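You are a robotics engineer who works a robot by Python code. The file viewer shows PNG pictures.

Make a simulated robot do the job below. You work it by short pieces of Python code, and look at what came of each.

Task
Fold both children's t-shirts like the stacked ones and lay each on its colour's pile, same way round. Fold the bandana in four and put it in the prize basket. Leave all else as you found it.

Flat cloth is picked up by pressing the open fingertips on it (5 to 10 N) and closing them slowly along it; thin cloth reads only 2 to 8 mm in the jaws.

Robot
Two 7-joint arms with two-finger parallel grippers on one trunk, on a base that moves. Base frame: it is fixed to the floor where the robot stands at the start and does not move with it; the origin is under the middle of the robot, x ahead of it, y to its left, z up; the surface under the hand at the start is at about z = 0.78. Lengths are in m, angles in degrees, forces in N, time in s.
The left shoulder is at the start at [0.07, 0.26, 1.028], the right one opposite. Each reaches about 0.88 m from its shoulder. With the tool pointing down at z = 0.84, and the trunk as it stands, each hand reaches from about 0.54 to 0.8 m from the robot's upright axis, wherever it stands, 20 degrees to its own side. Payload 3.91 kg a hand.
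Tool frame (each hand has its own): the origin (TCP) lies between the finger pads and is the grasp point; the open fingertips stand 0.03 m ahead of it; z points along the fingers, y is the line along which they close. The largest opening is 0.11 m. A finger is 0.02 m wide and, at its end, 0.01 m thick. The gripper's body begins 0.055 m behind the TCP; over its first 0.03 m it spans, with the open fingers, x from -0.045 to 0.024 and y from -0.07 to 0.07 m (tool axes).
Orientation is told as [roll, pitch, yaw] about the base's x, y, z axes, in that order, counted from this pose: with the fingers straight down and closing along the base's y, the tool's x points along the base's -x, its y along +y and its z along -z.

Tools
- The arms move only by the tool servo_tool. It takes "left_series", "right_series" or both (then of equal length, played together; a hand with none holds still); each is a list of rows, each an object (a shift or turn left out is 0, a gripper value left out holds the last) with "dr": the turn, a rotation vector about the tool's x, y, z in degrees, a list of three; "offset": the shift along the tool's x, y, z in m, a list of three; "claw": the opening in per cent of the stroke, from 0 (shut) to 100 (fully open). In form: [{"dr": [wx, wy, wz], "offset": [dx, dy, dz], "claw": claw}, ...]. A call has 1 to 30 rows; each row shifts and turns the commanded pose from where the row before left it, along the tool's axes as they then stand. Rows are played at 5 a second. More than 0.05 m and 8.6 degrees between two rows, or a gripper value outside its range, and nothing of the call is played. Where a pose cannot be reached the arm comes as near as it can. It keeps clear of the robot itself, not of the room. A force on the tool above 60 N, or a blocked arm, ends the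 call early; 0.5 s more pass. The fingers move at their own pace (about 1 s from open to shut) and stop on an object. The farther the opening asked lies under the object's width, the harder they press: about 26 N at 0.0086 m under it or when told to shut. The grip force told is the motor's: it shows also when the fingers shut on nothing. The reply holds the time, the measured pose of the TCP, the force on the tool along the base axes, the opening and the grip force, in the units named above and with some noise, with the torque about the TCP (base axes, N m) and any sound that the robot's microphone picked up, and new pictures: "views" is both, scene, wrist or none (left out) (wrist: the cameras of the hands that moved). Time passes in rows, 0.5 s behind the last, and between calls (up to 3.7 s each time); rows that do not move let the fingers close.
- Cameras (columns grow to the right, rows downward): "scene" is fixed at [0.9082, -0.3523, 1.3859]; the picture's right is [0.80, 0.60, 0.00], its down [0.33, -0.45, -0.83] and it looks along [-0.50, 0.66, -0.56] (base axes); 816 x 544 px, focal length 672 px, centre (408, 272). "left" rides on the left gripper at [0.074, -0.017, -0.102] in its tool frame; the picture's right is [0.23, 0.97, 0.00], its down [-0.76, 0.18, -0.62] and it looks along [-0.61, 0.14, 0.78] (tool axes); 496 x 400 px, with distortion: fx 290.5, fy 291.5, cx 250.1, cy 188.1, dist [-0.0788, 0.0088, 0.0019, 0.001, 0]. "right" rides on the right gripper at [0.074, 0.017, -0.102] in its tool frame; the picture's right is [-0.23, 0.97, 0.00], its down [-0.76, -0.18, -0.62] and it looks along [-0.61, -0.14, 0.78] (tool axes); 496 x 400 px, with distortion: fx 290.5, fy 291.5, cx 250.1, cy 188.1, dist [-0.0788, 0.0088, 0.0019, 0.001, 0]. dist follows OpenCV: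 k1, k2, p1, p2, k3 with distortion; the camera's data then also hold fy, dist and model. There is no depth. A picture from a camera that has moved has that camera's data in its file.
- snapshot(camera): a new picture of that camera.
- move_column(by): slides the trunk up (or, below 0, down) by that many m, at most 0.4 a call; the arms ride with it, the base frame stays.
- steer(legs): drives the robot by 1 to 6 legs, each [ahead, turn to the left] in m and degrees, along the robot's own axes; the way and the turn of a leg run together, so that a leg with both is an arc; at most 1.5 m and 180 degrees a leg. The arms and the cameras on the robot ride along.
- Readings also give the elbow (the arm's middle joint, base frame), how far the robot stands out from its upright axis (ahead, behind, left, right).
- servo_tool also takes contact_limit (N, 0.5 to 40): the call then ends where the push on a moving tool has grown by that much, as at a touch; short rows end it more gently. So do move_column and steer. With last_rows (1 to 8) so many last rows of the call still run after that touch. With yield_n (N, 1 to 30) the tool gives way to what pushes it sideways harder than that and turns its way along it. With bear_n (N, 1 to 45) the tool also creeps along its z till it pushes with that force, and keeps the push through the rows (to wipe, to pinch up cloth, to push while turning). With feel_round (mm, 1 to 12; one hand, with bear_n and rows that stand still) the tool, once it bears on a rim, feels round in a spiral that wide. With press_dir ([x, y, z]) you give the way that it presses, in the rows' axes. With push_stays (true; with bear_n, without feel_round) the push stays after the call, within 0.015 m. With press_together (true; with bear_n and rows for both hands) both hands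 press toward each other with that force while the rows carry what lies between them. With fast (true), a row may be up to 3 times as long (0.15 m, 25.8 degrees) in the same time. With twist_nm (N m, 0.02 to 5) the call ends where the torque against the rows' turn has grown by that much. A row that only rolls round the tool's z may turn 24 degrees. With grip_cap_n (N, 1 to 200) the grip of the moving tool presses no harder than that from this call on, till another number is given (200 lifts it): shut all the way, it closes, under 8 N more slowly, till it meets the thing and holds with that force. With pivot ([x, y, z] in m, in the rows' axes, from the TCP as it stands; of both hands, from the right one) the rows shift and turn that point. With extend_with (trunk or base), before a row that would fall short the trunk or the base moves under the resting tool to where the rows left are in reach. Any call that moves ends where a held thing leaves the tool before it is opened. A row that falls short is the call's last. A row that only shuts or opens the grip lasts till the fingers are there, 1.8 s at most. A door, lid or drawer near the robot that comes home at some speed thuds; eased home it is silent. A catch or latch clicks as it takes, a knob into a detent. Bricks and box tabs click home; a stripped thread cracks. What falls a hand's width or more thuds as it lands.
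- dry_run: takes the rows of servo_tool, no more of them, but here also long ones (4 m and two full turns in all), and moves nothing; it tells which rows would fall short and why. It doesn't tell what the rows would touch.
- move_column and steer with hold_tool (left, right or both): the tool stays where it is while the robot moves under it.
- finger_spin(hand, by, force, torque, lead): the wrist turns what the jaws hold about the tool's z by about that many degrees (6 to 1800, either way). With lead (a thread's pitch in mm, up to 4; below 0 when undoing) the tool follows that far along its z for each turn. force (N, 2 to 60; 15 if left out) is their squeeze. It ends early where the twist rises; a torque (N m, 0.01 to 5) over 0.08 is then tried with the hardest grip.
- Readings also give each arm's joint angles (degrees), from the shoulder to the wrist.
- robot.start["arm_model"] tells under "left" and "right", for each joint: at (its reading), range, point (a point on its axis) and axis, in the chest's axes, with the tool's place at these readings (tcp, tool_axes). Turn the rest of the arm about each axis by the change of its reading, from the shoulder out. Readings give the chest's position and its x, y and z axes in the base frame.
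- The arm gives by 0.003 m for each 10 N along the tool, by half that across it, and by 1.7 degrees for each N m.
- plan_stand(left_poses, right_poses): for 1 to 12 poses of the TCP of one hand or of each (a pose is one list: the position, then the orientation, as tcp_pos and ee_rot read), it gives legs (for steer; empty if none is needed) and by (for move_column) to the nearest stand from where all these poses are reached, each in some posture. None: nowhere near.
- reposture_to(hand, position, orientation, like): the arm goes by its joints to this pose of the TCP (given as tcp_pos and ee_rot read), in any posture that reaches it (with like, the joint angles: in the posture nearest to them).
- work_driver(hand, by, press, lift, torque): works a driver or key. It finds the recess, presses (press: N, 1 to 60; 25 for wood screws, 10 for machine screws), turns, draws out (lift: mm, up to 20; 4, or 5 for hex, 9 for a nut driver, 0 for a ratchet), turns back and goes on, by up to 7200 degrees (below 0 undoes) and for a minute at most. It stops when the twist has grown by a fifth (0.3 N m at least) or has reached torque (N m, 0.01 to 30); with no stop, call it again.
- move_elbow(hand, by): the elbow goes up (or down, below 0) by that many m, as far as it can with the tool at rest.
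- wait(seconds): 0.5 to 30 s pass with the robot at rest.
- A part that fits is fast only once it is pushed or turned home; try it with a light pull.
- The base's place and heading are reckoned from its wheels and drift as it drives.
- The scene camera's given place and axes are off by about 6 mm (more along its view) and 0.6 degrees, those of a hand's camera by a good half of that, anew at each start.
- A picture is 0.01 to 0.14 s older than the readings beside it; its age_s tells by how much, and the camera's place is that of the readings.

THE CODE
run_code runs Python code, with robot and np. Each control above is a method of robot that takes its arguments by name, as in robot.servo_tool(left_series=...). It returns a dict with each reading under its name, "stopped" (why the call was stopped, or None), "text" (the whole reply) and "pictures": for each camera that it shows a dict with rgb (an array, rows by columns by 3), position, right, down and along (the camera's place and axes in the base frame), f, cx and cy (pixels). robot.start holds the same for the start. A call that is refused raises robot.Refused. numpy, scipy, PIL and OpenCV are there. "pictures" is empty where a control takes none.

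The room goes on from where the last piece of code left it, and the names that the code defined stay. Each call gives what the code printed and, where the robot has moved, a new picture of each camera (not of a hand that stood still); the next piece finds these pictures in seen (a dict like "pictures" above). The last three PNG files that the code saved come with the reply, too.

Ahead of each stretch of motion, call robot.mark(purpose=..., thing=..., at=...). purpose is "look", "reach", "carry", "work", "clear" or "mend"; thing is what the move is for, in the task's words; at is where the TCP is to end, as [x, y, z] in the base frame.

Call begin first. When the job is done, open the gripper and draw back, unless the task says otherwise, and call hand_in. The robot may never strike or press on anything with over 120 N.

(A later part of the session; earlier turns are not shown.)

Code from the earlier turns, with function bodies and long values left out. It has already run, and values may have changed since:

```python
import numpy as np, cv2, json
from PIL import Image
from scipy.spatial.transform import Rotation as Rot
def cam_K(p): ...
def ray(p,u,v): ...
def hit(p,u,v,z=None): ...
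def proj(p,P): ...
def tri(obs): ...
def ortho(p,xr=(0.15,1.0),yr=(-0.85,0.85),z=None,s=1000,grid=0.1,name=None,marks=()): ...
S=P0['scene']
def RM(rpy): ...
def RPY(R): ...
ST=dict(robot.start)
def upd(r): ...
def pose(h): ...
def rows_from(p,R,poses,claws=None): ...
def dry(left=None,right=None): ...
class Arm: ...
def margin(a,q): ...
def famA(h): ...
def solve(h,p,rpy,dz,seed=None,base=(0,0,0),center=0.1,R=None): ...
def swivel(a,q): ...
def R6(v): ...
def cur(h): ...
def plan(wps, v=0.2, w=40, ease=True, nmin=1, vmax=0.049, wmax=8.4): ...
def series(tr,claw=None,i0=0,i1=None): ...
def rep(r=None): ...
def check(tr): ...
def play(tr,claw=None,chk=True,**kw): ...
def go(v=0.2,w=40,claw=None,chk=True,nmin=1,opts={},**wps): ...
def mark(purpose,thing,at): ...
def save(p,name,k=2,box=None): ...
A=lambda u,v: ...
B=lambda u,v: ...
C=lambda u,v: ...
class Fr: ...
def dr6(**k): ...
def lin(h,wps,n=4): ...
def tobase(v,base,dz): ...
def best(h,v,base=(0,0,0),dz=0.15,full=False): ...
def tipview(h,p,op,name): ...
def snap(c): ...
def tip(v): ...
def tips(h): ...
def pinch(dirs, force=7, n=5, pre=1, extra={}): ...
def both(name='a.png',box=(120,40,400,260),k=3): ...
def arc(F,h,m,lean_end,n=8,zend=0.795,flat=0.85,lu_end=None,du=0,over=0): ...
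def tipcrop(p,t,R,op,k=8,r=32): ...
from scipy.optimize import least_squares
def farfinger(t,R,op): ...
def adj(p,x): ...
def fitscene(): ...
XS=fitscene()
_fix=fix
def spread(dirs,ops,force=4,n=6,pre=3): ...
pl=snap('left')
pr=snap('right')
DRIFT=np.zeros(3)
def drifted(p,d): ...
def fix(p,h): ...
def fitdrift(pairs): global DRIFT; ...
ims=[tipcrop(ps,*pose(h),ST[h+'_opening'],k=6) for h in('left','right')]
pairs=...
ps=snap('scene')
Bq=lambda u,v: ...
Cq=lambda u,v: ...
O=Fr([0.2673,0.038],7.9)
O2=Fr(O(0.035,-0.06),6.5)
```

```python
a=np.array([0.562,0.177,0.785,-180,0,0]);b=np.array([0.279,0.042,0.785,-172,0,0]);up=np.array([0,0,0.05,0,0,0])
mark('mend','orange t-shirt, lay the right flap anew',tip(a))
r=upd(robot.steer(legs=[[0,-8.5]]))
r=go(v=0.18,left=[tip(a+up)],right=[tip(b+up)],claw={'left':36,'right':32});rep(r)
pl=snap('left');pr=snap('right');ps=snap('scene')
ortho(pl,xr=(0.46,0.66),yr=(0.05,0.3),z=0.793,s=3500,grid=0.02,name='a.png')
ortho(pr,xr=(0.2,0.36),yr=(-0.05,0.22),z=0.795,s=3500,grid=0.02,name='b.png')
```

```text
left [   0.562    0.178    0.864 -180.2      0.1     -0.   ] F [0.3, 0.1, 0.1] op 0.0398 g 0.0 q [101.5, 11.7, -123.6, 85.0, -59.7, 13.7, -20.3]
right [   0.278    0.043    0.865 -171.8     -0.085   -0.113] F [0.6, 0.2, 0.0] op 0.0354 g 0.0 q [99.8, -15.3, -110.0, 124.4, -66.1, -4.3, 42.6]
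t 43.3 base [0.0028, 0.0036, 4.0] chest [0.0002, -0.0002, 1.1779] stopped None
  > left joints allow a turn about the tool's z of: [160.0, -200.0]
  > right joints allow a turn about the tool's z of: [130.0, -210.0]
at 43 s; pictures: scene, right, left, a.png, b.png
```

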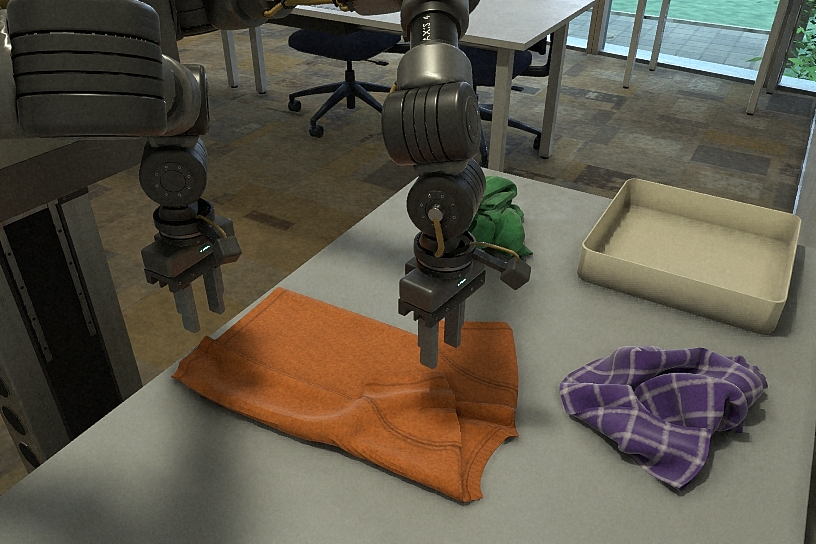

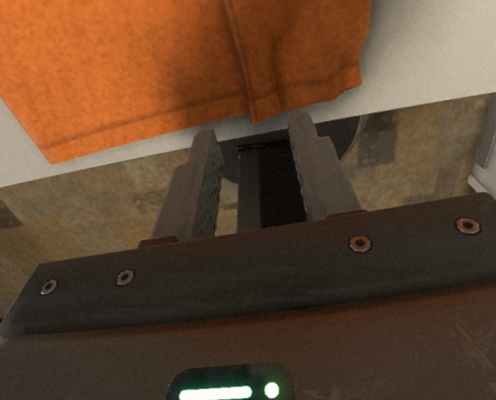

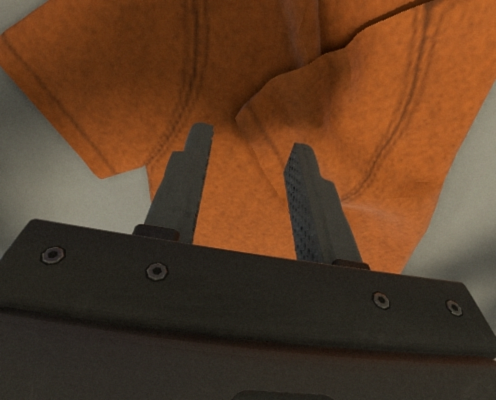

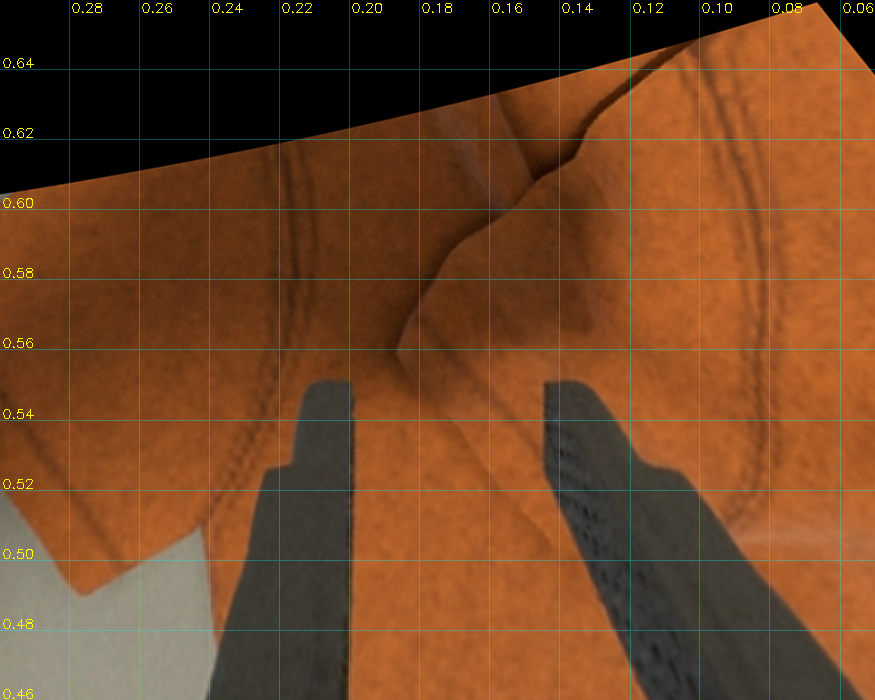

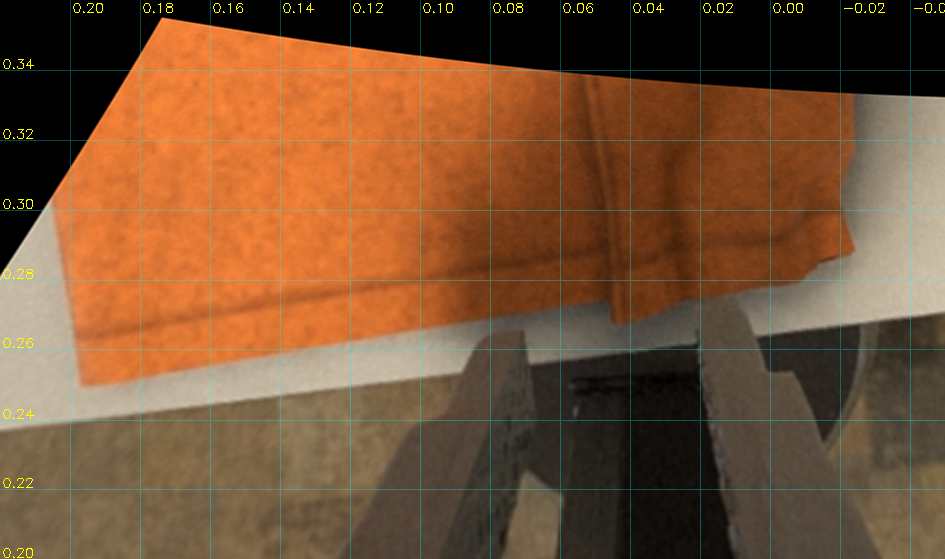

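```python
def closefree(dirs,n=5):
    kw={}
    for h,d in dirs.items():
        t,R=pose(h);op=ST[h+'_opening'];c0=op/0.0011;sh=np.zeros(3)
        if d is not None: sh=R.T@np.r_[d,0] if len(d)==2 else R.T@np.array(d)
        cs=list(np.linspace(c0,12,n)[1:])+[0]
        rows=[{'offset':[float(x) for x in sh/n]}]
        for i,c in enumerate(cs): rows.append({'offset':[float(x) for x in sh/n*(i<n-1)],'claw':float(c)})
        kw[h+'_series']=rows+[{}]*2
    return upd(robot.servo_tool(**kw))
a=np.array([0.563,0.174,0.7855,-180,0,0]);b=np.array([0.285,0.039,0.7855,-172,0,0])
r=go(v=0.08,left=[tip(a)],right=[tip(b)]);rep(r)
r=closefree({'left':np.array([0,-0.013]),'right':np.array([0,-0.005])});rep(r)
a=cur('left');b=cur('right')
r=go(v=0.1,left=[a+[0.006,-0.025,0.05,3,4,-5]],right=[b+[0.002,-0.012,0.025,0,0,0]]);rep(r)
both()
```

```text
left [   0.563    0.174    0.816 -179.6      0.001   -0.1  ] F [0.1, 0.1, 0.3] op 0.0398 g 0.1 q [96.7, 9.6, -126.8, 81.1, -55.4, 11.8, -20.4]
right [   0.286    0.039    0.816 -171.8     -0.07    -0.212] F [0.5, 0.1, 2.3] op 0.0354 g 0.1 q [93.3, -15.2, -116.2, 119.8, -64.7, -10.0, 37.5]
t 44.8 base [0.0028, 0.0036, 4.0] chest [0.0001, 0.0002, 1.179] stopped None
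  > left joints allow a turn about the tool's z of: [160.0, -200.0]
  > right joints allow a turn about the tool's z of: [130.0, -210.0]
left [   0.563    0.161    0.816 -179.6      0.001   -0.2  ] F [-0.1, -0.1, 0.3] op 0.0027 g 25.9 q [96.3, 8.1, -126.2, 80.2, -55.8, 11.9, -19.7]
right [   0.286    0.034    0.817 -172.2      0.225   -0.171] F [0.1, 0.5, 1.8] op 0.0043 g 5.3 q [93.4, -14.7, -116.3, 120.7, -64.9, -10.6, 38.3]
t 51.6 base [0.0028, 0.0036, 4.0] chest [0.0002, 0.0001, 1.1788] stopped None
  > left joints allow a turn about the tool's z of: [160.0, -200.0]
  > right joints allow a turn about the tool's z of: [130.0, -210.0]
left [   0.569    0.136    0.866 -176.768    3.992   -4.976] F [-0.1, 0.2, -0.3] op 0.0027 g 26.1 q [100.3, 10.7, -120.8, 86.0, -55.8, 9.7, -13.9]
right [   0.288    0.022    0.841 -172.2      0.113   -0.086] F [0.3, 0.6, -0.3] op 0.0043 g 5.0 q [96.5, -12.6, -113.8, 125.0, -65.7, -8.8, 40.3]
t 53.1 base [0.0028, 0.0036, 4.0] chest [0.0004, 0.0, 1.1788] stopped None
  > left joints allow a turn about the tool's z of: [170.0, -200.0]
  > right joints allow a turn about the tool's z of: [130.0, -210.0]
at 53 s; pictures: scene, right, left, a.png
```

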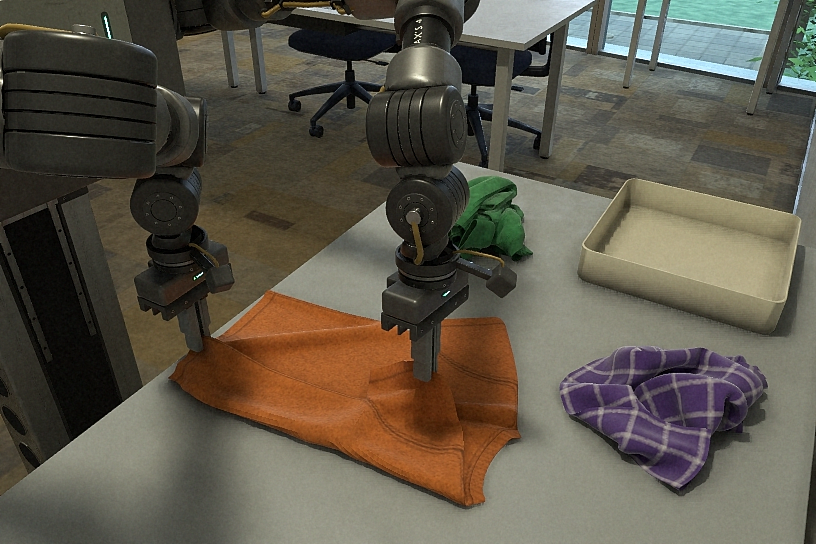

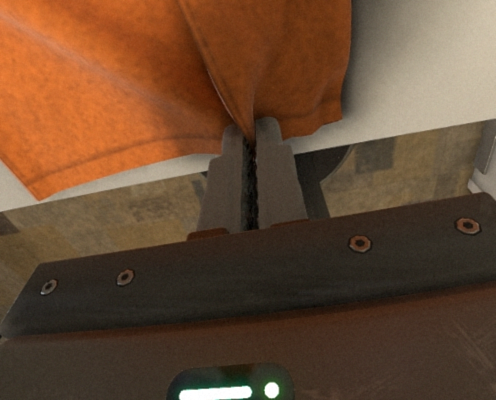

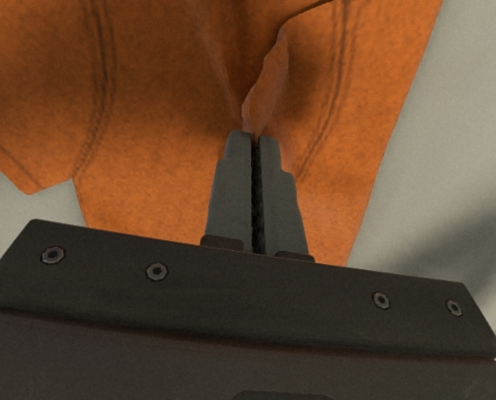

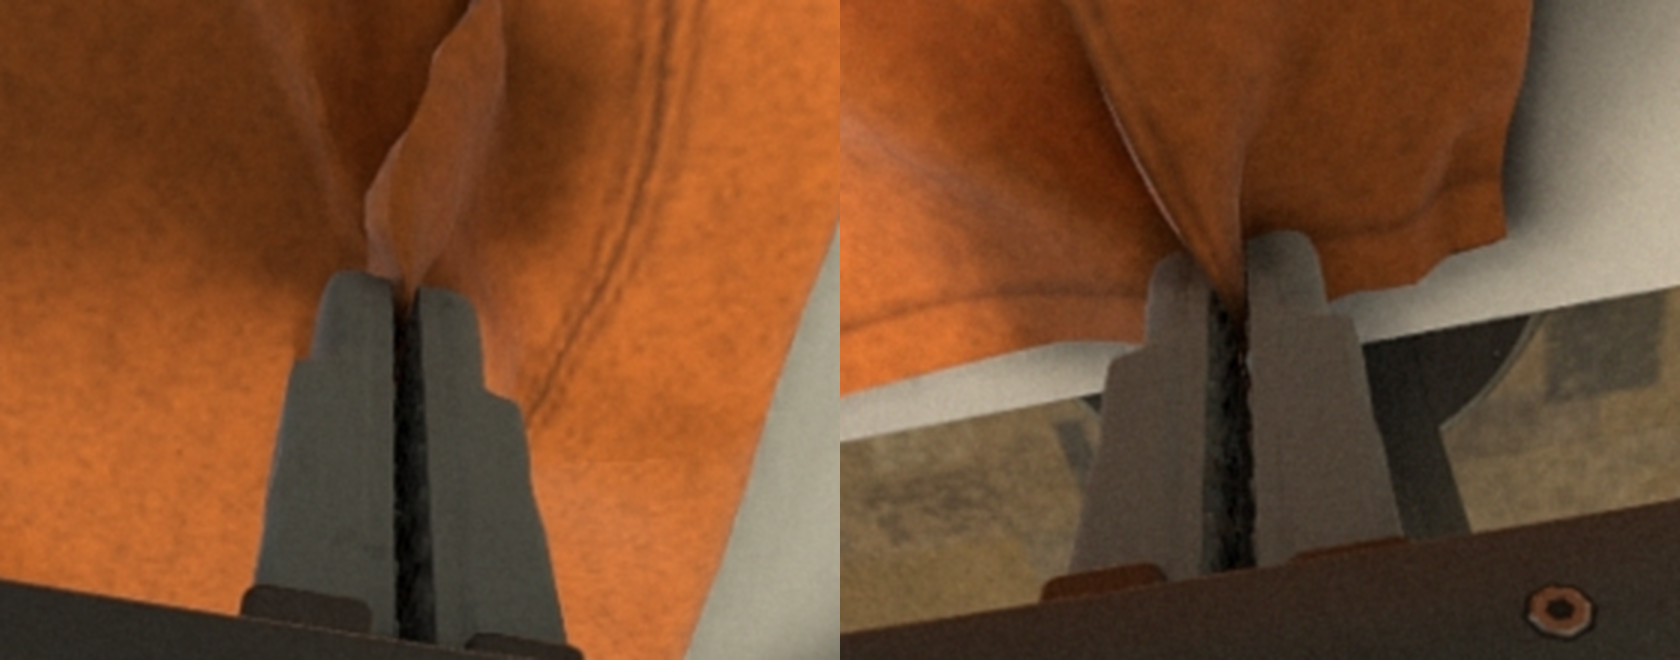

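```python
ps=snap('scene');save(ps,'c.png',4,(150,270,540,520))
```

```text
at 53 s; pictures: c.png
```

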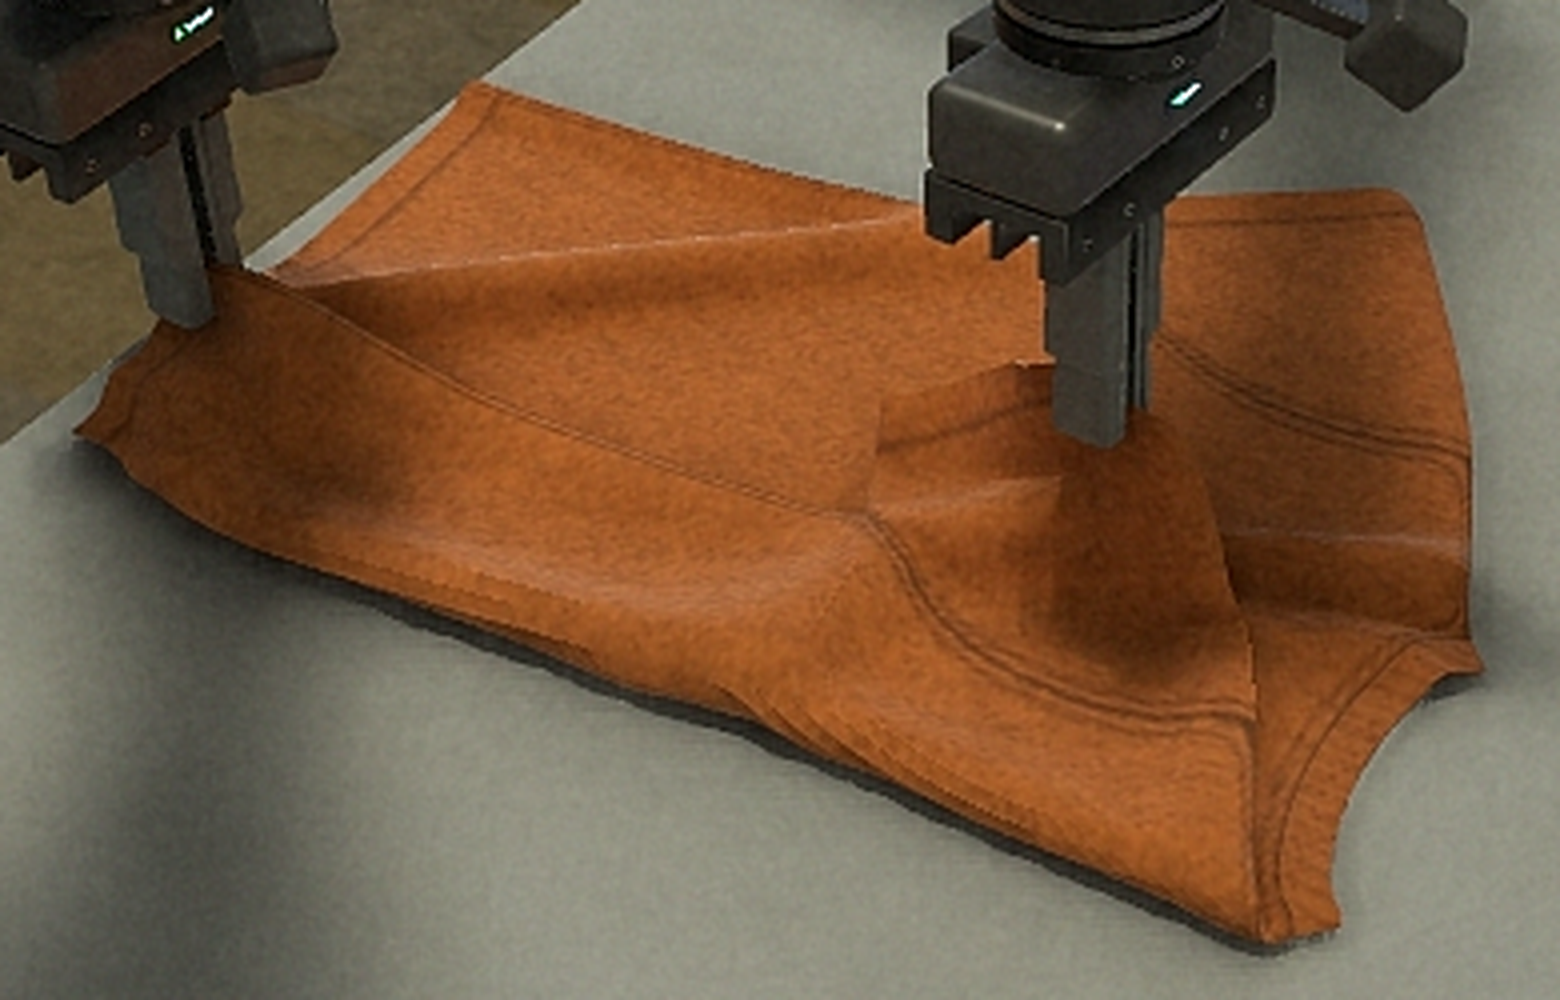

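```python
b=cur('right')
r=go(v=0.1,left=[tip([0.59,0.09,0.885,-176,8,-10])],right=[b+[0,0.0,0.03,0,0,0]],claw={'right':32});rep(r)
ps=snap('scene');save(ps,'c.png',4,(150,270,540,520))
```

```text
left [   0.586    0.095    0.915 -176.265    7.998   -9.843] F [-0.3, 0.6, 0.3] op 0.0027 g 26.4 q [103.4, 9.7, -116.2, 85.6, -55.0, 10.0, -11.5]
right [   0.288    0.022    0.871 -172.2      0.225   -0.171] F [0.3, 0.3, 0.0] op 0.0352 g 0.0 q [101.0, -12.1, -110.5, 127.5, -65.6, -4.8, 42.6]
t 54.8 base [0.0028, 0.0036, 4.0] chest [0.0003, -0.0002, 1.179] stopped None
  > left joints allow a turn about the tool's z of: [170.0, -190.0]
  > right joints allow a turn about the tool's z of: [130.0, -210.0]
at 55 s; pictures: scene, right, left, c.png
```

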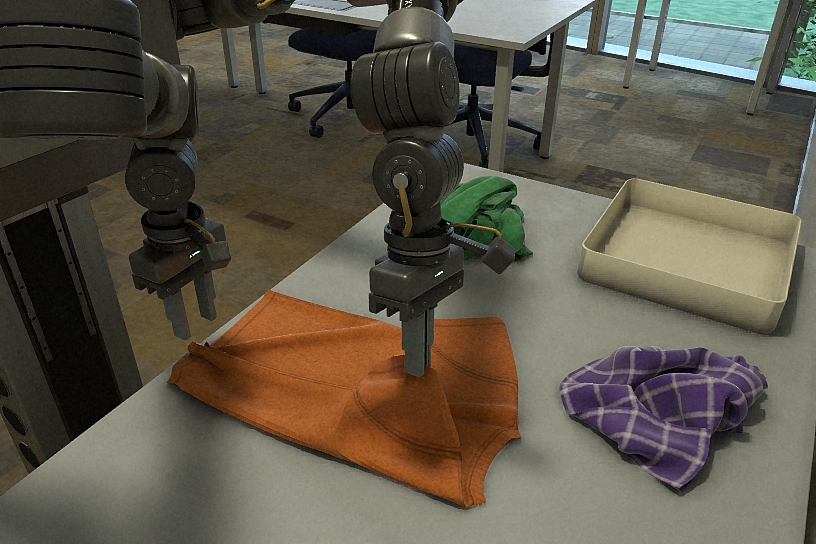

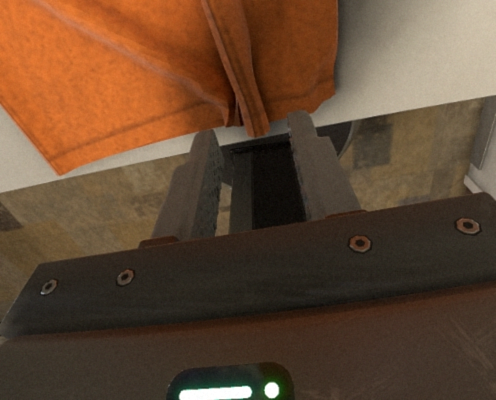

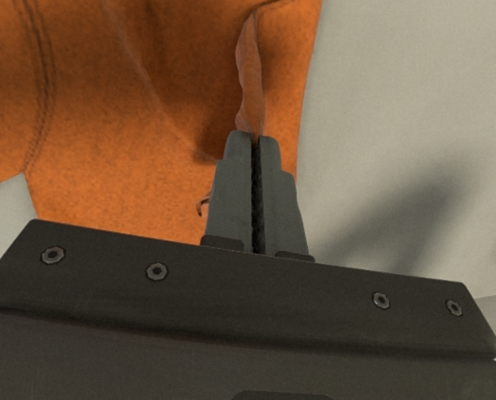

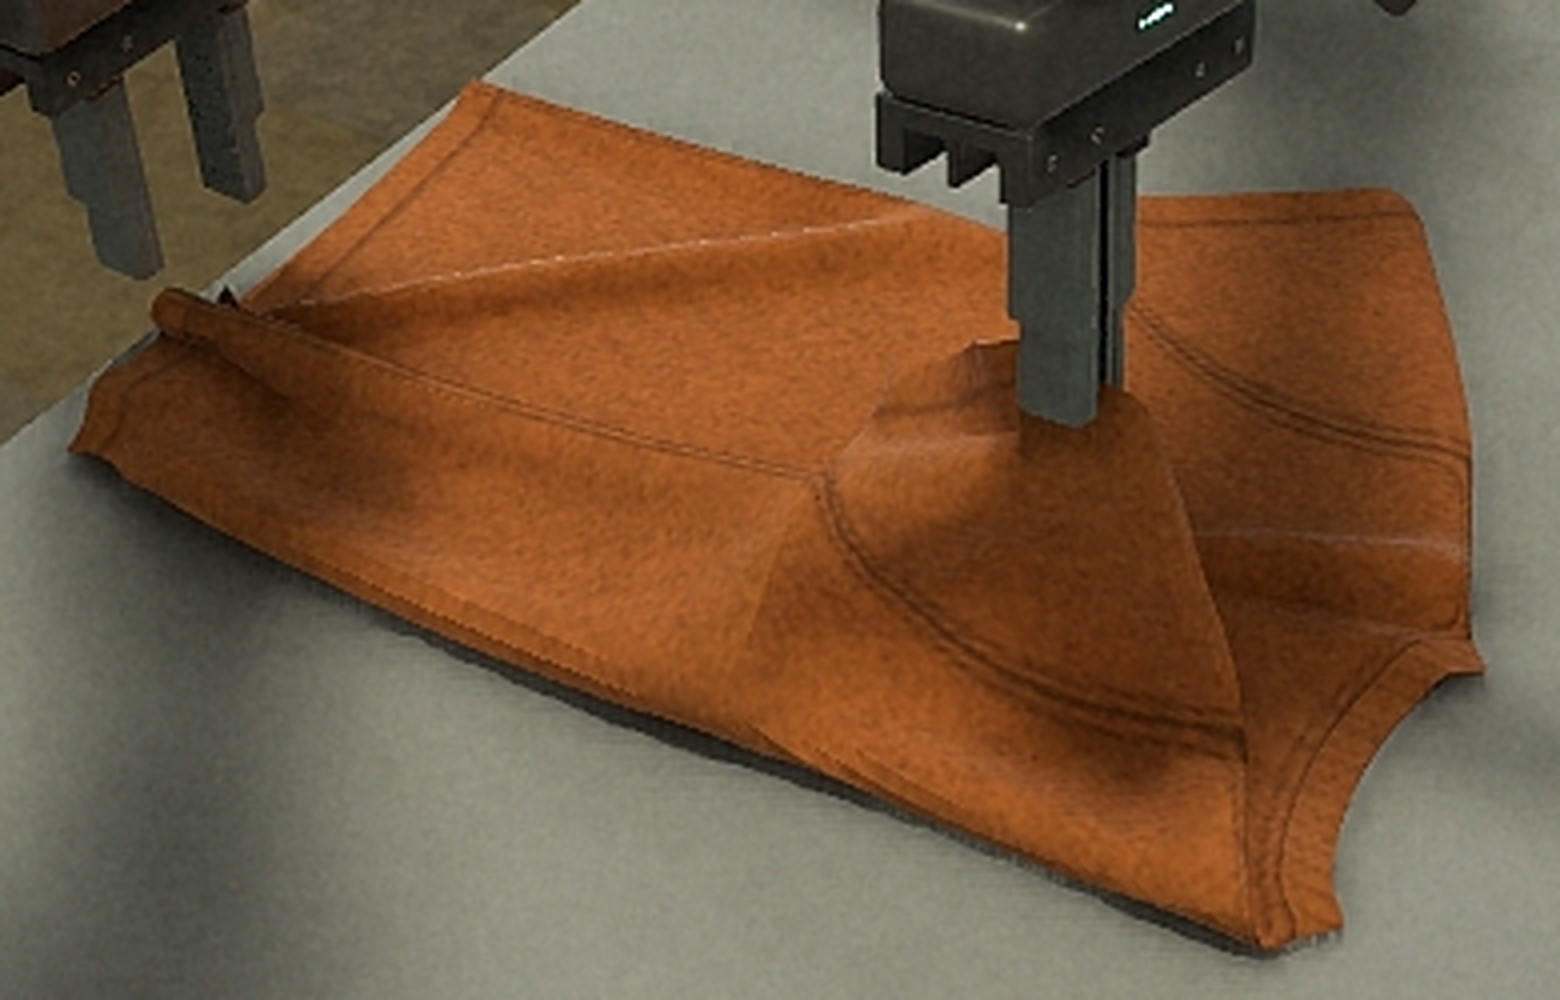

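```python
r=go(v=0.1,left=[tip([0.607,0.03,0.915,-175,10,-14]),tip([0.622,-0.025,0.915,-174,12,-18])]);rep(r)
ps=snap('scene');pr=snap('right');save(ps,'c.png',6,(140,280,340,440));save(pr,'a.png',5,(160,0,360,180))
```

```text
left [   0.616   -0.016    0.944 -173.723   12.168  -18.28 ] F [-0.3, 1.0, 0.9] op 0.0027 g 26.1 q [101.4, -0.3, -110.3, 73.5, -51.9, 10.2, -8.1]
right [   0.288    0.022    0.871 -172.2      0.225   -0.171] F [0.4, 0.5, 0.0] op 0.0352 g 0.0 q [100.9, -12.1, -110.6, 127.4, -65.6, -4.9, 42.5]
t 57.2 base [0.0028, 0.0036, 4.0] chest [0.0002, -0.0001, 1.179] stopped None
  > left joints allow a turn about the tool's z of: [190.0, -200.0]
at 58 s; pictures: scene, left, c.png, a.png
```

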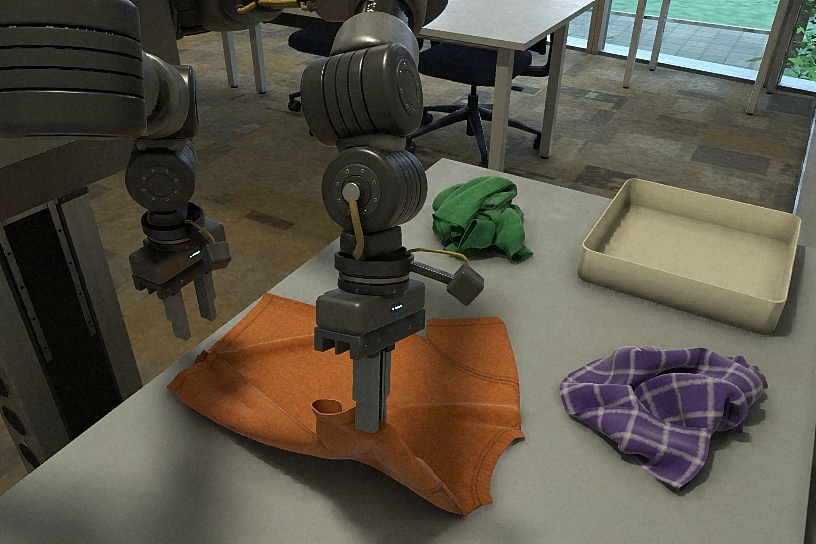

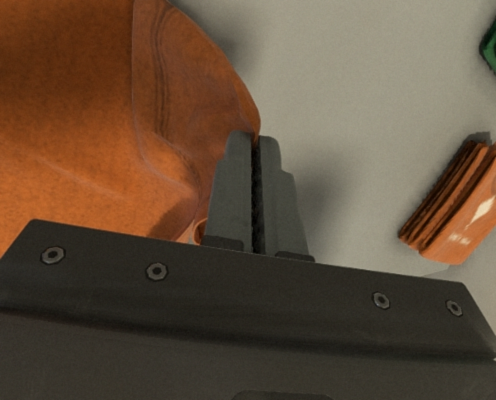

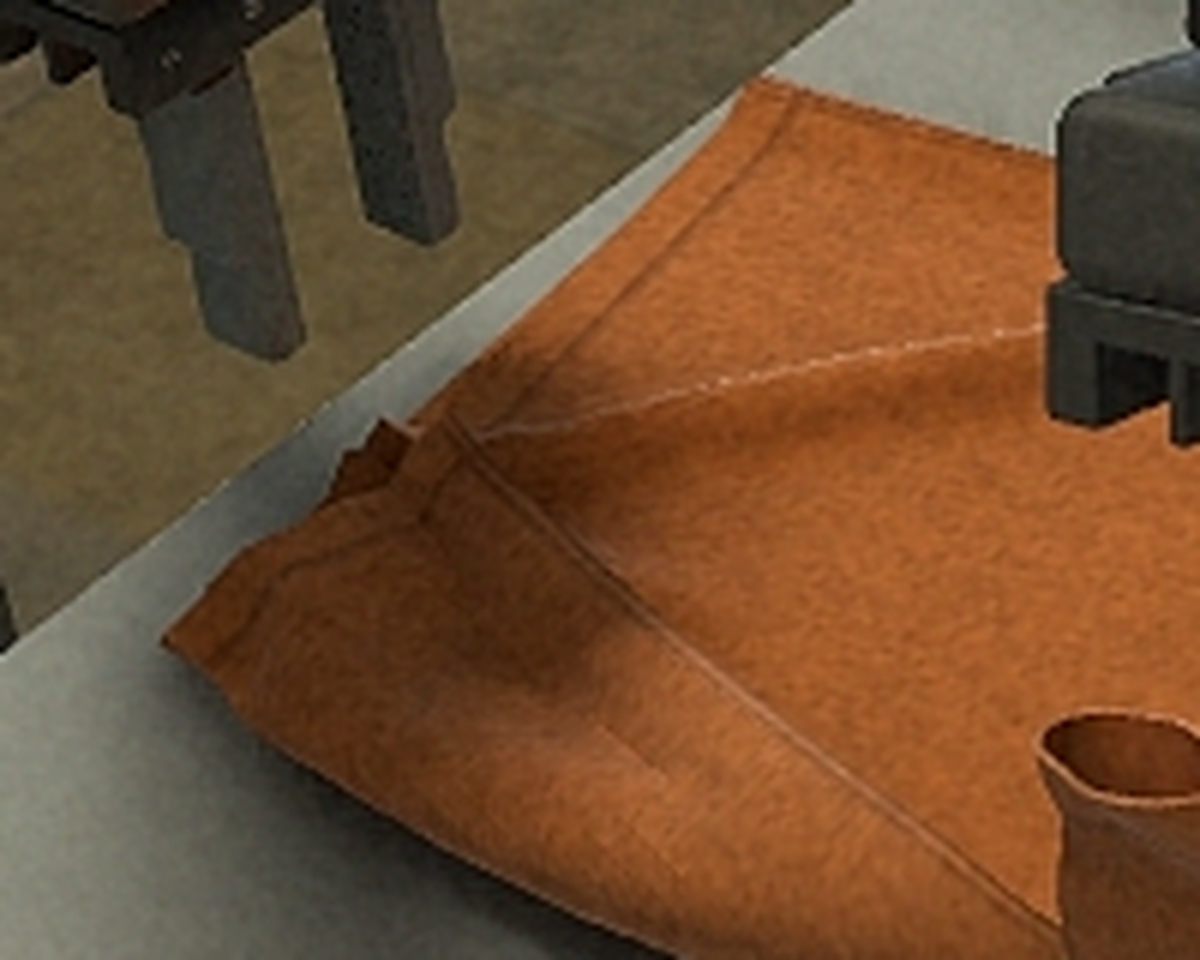

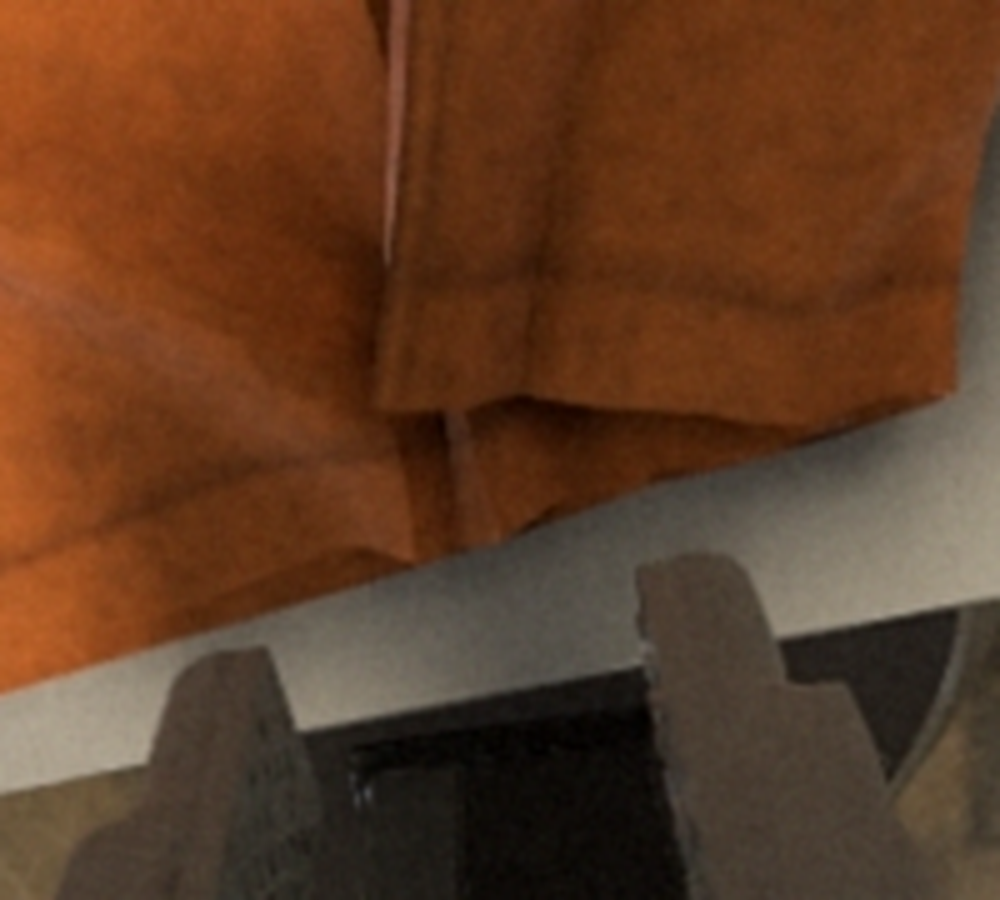

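```python
Bq=lambda u,v:(pr,160+u/5-.5,v/5-.5);Cq=lambda u,v:(ps,140+u/6-.5,280+v/6-.5)
for n,a,b in (('corner',(378,405),(450,410)),('kink',(525,397),(390,487)),('pleat',(412,560),(385,420)),('fold',(955,392),(162,640)),('stitch',(392,285),(475,447))): print(n,tri([Bq(*a),Cq(*b)]))
# side seam: intersect the planes of both views
def line3(o1,o2,o3,o4):
    n=np.cross(ray(*o3),ray(*o4));out=[]
    for o in(o1,o2):
        r_=ray(*o);t=(o3[0]['position']-o[0]['position'])@n/(r_@n);out.append(o[0]['position']+t*r_)
    return np.array(out)
print(line3(Bq(385,250),Bq(400,10),Cq(455,420),Cq(640,615)))
```

```text
corner (array([0.3091848 , 0.03096533, 0.81125928]), [0.00034115128431685255, 0.00034115128431674673])
kink (array([0.304962  , 0.01469598, 0.79836486]), [0.0010995025519479928, 0.0010995025519478481])
pleat (array([0.2836041 , 0.03036938, 0.79535075]), [0.0005084336778628229, 0.0005084336778628738])
fold (array([ 0.29865846, -0.04009156,  0.79116056]), [0.0007628605152727309, 0.0007628605152727649])
stitch (array([0.32135498, 0.02779902, 0.80944553]), [8.059137208972019e-05, 8.059137208968087e-05])
[[0.324988   0.02806517 0.80942811]
 [0.34748057 0.02395222 0.80828171]]
at 58 s; pictures: none, as the robot has not moved
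```

```python
b=np.array([0.323,0.021,0.797,-175,0,0])
r=go(v=0.08,right=[tip(b+[0,0,0.025,0,0,0]),tip(b)])
def shut(hs,extra=2):
    return upd(robot.servo_tool(**{h+'_series':[{'claw':0}]+[{}]*extra for h in hs}))
r=shut(['right']);rep(r)
O2=Fr(O(0.035,-0.06),6.5)
R=[tip([0.318,-0.02,0.835,-174,0,0]),tip([0.318,-0.07,0.832,-173.5,0,0]),tip(O2.P(0.012,-0.135,0.825))]
L=[tip([0.625,-0.05,0.91,-174,14,-22]),tip([0.64,-0.095,0.9,-173.5,18,-26]),tip(O2.P(0.335,-0.18,0.89,lu=18,lv=-33))]
r=go(v=0.08,left=L,right=R);rep(r)
ps=snap('scene');pl=snap('left');pr=snap('right');save(ps,'c.png',3,(60,270,540,544))
ortho(ps,xr=(0.2,0.8),yr=(-0.2,0.35),z=0.783,s=1800,grid=0.05,name='b.png')
```

```text
left [   0.616   -0.015    0.943 -173.706   12.072  -18.291] F [-0.5, 1.0, 1.0] op 0.0027 g 25.9 q [101.3, -0.3, -110.3, 73.5, -51.9, 10.3, -8.2]
right [   0.323    0.021    0.827 -175.001   -0.225    0.281] F [0.3, 0.3, 0.2] op 0.0026 g 26.3 q [95.0, -8.6, -115.7, 119.3, -64.0, -8.2, 33.5]
t 60.5 base [0.0028, 0.0036, 4.0] chest [0.0003, 0.0, 1.179] stopped None
  > right joints allow a turn about the tool's z of: [140.0, -210.0]
left [   0.653   -0.142    0.914 -173.611   21.792  -30.786] F [-0.9, 1.9, 2.3] op 0.0027 g 25.9 q [92.2, -12.9, -110.3, 55.4, -36.9, 3.7, -11.8]
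right [   0.338   -0.149    0.855 -173.5      0.       0.   ] F [1.0, 0.7, -0.3] op 0.0026 g 25.9 q [99.9, 17.8, -120.7, 140.8, -64.5, -14.6, 24.4]
t 63.7 base [0.0028, 0.0036, 4.0] chest [0.0005, 0.0002, 1.1771] stopped None
  > left joints allow a turn about the tool's z of: [190.0, -250.0]
  > right joints allow a turn about the tool's z of: [150.0, -190.0]
at 64 s; pictures: scene, right, left, c.png, b.png
```

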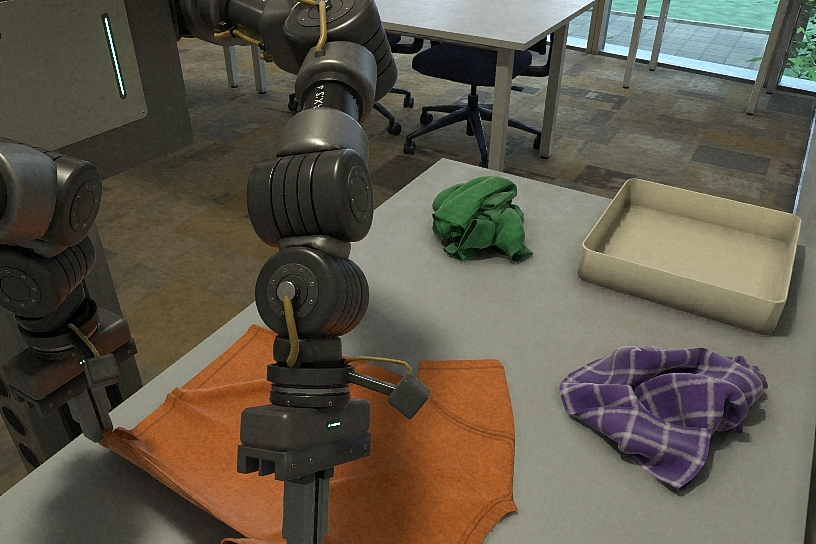

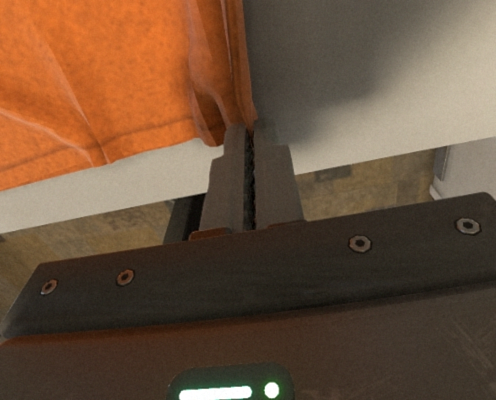

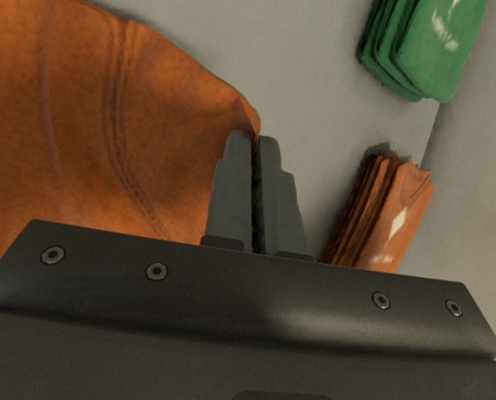

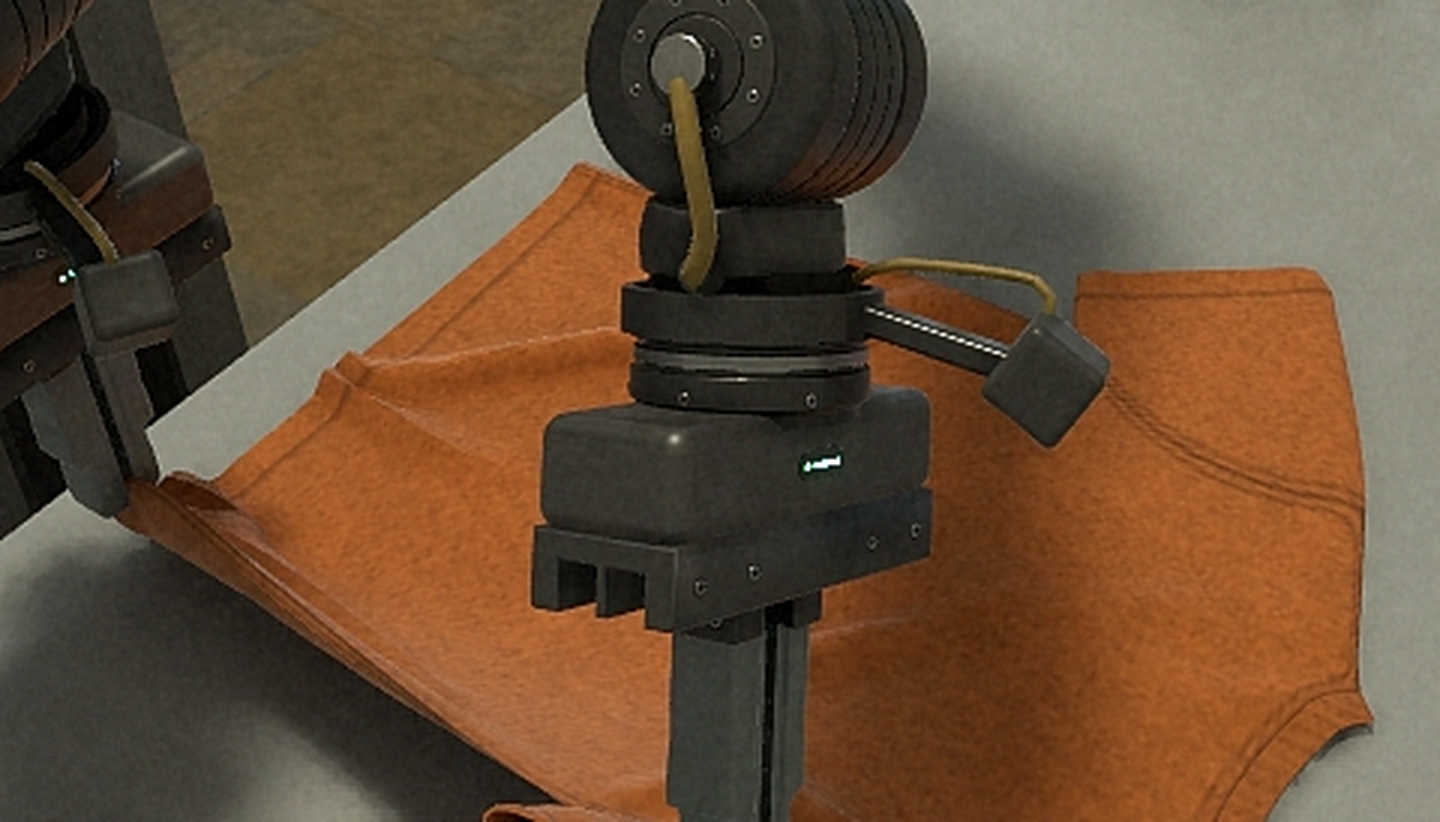

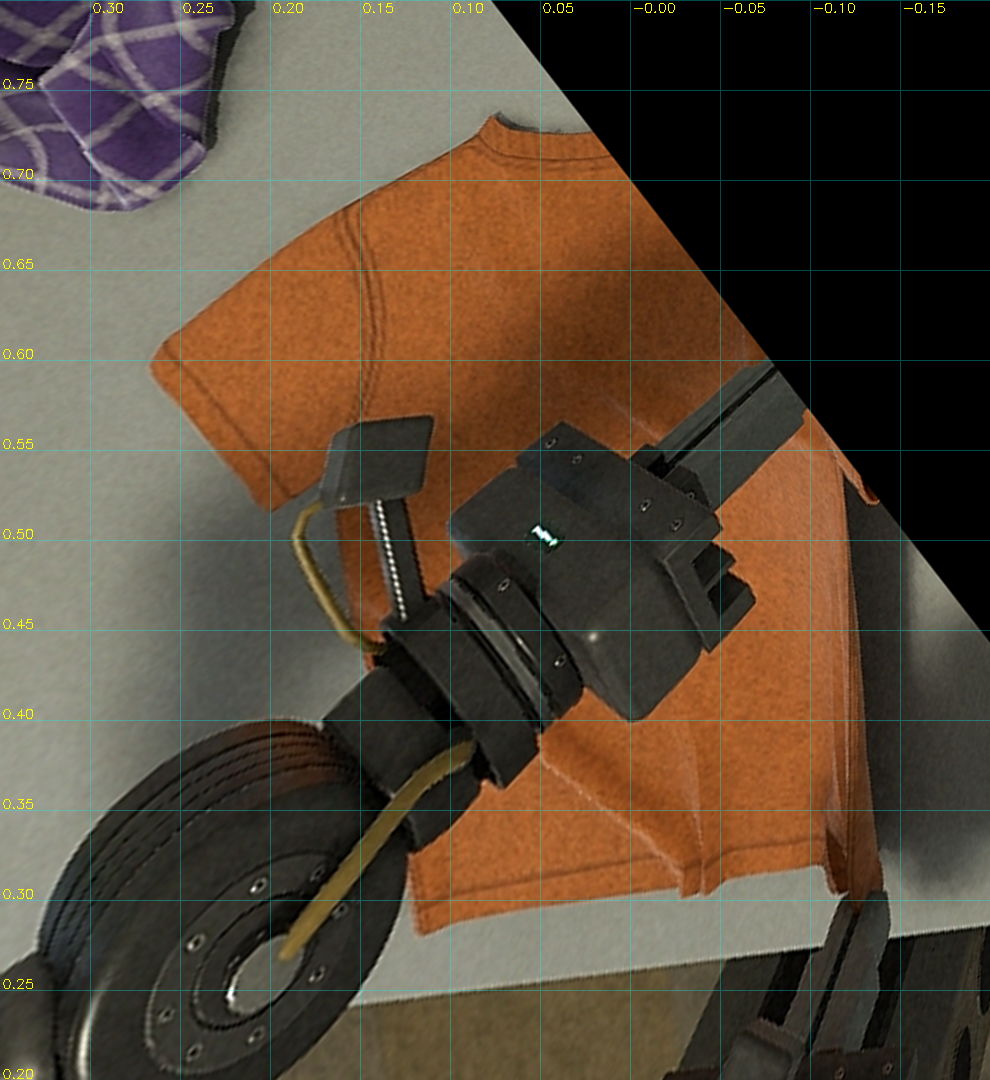

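```python
O=Fr([0.298,-0.0368],7.7)
print(O.inv(tips('left')),O.inv(tips('right')))
def arcto(F,u,m,rad,a0,a1,n,lean0,lean1,yaw=-180,zend=0.793,flat=0.9,z0=0.785):
    # rad>0: flap starts on +v side; angle 0 = unfolded, 180 = folded
    out=[]
    for k in range(1,n+1):
        f=k/n;a=np.radians(a0+(a1-a0)*f);l=np.array(lean0)+(np.array(lean1)-np.array(lean0))*f
        out.append(tip(F.P(u,m+rad*np.cos(a),z0+abs(rad)*flat*np.sin(a)+(zend-z0)*a/np.pi,yaw=yaw,lu=l[0],lv=l[1])))
    return out
L=arcto(O,0.338,-0.092,-0.138,60,180,6,(16,-33),(4,-40),zend=0.796)
R=arcto(O,0.018,-0.092,-0.054,62,180,6,(0,0),(0,-35),zend=0.797)
tr=plan({'left':L,'right':R},v=0.1,w=30);print(len(tr['left']),check(tr))
mark('work','fold the orange t-shirt, right side',tr['left'][-1])
r=play(tr);rep(r)
ps=snap('scene');pl=snap('left');pr=snap('right');save(ps,'c.png',3,(60,270,540,544))
ortho(pr,xr=(0.22,0.45),yr=(-0.2,0.15),z=0.788,s=3000,grid=0.02,name='a.png')
ortho(pl,xr=(0.48,0.78),yr=(-0.2,0.2),z=0.788,s=2500,grid=0.02,name='b.png')
```

```text
[ 0.34606567 -0.1683662 ] [ 0.02432218 -0.11640847]
16 every row is in reach
left [   0.621    0.072    0.819 -172.071    9.26   -38.942] F [-1.0, 2.3, 2.6] op 0.0027 g 26.4 q [83.3, 17.9, -112.4, 73.1, -27.1, 15.6, -23.6]
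right [   0.319   -0.055    0.822 -172.494    4.875  -34.559] F [0.6, 0.1, -0.5] op 0.0026 g 25.8 q [93.1, -23.6, -124.2, 110.5, -83.7, 11.8, 35.8]
t 67.6 base [0.0028, 0.0036, 4.0] chest [0.0, 0.0001, 1.1792] stopped None
  > left joints allow a turn about the tool's z of: [170.0, -240.0]
  > right joints allow a turn about the tool's z of: [130.0, -200.0]
at 68 s; pictures: scene, right, left, c.png, a.png, b.png
```

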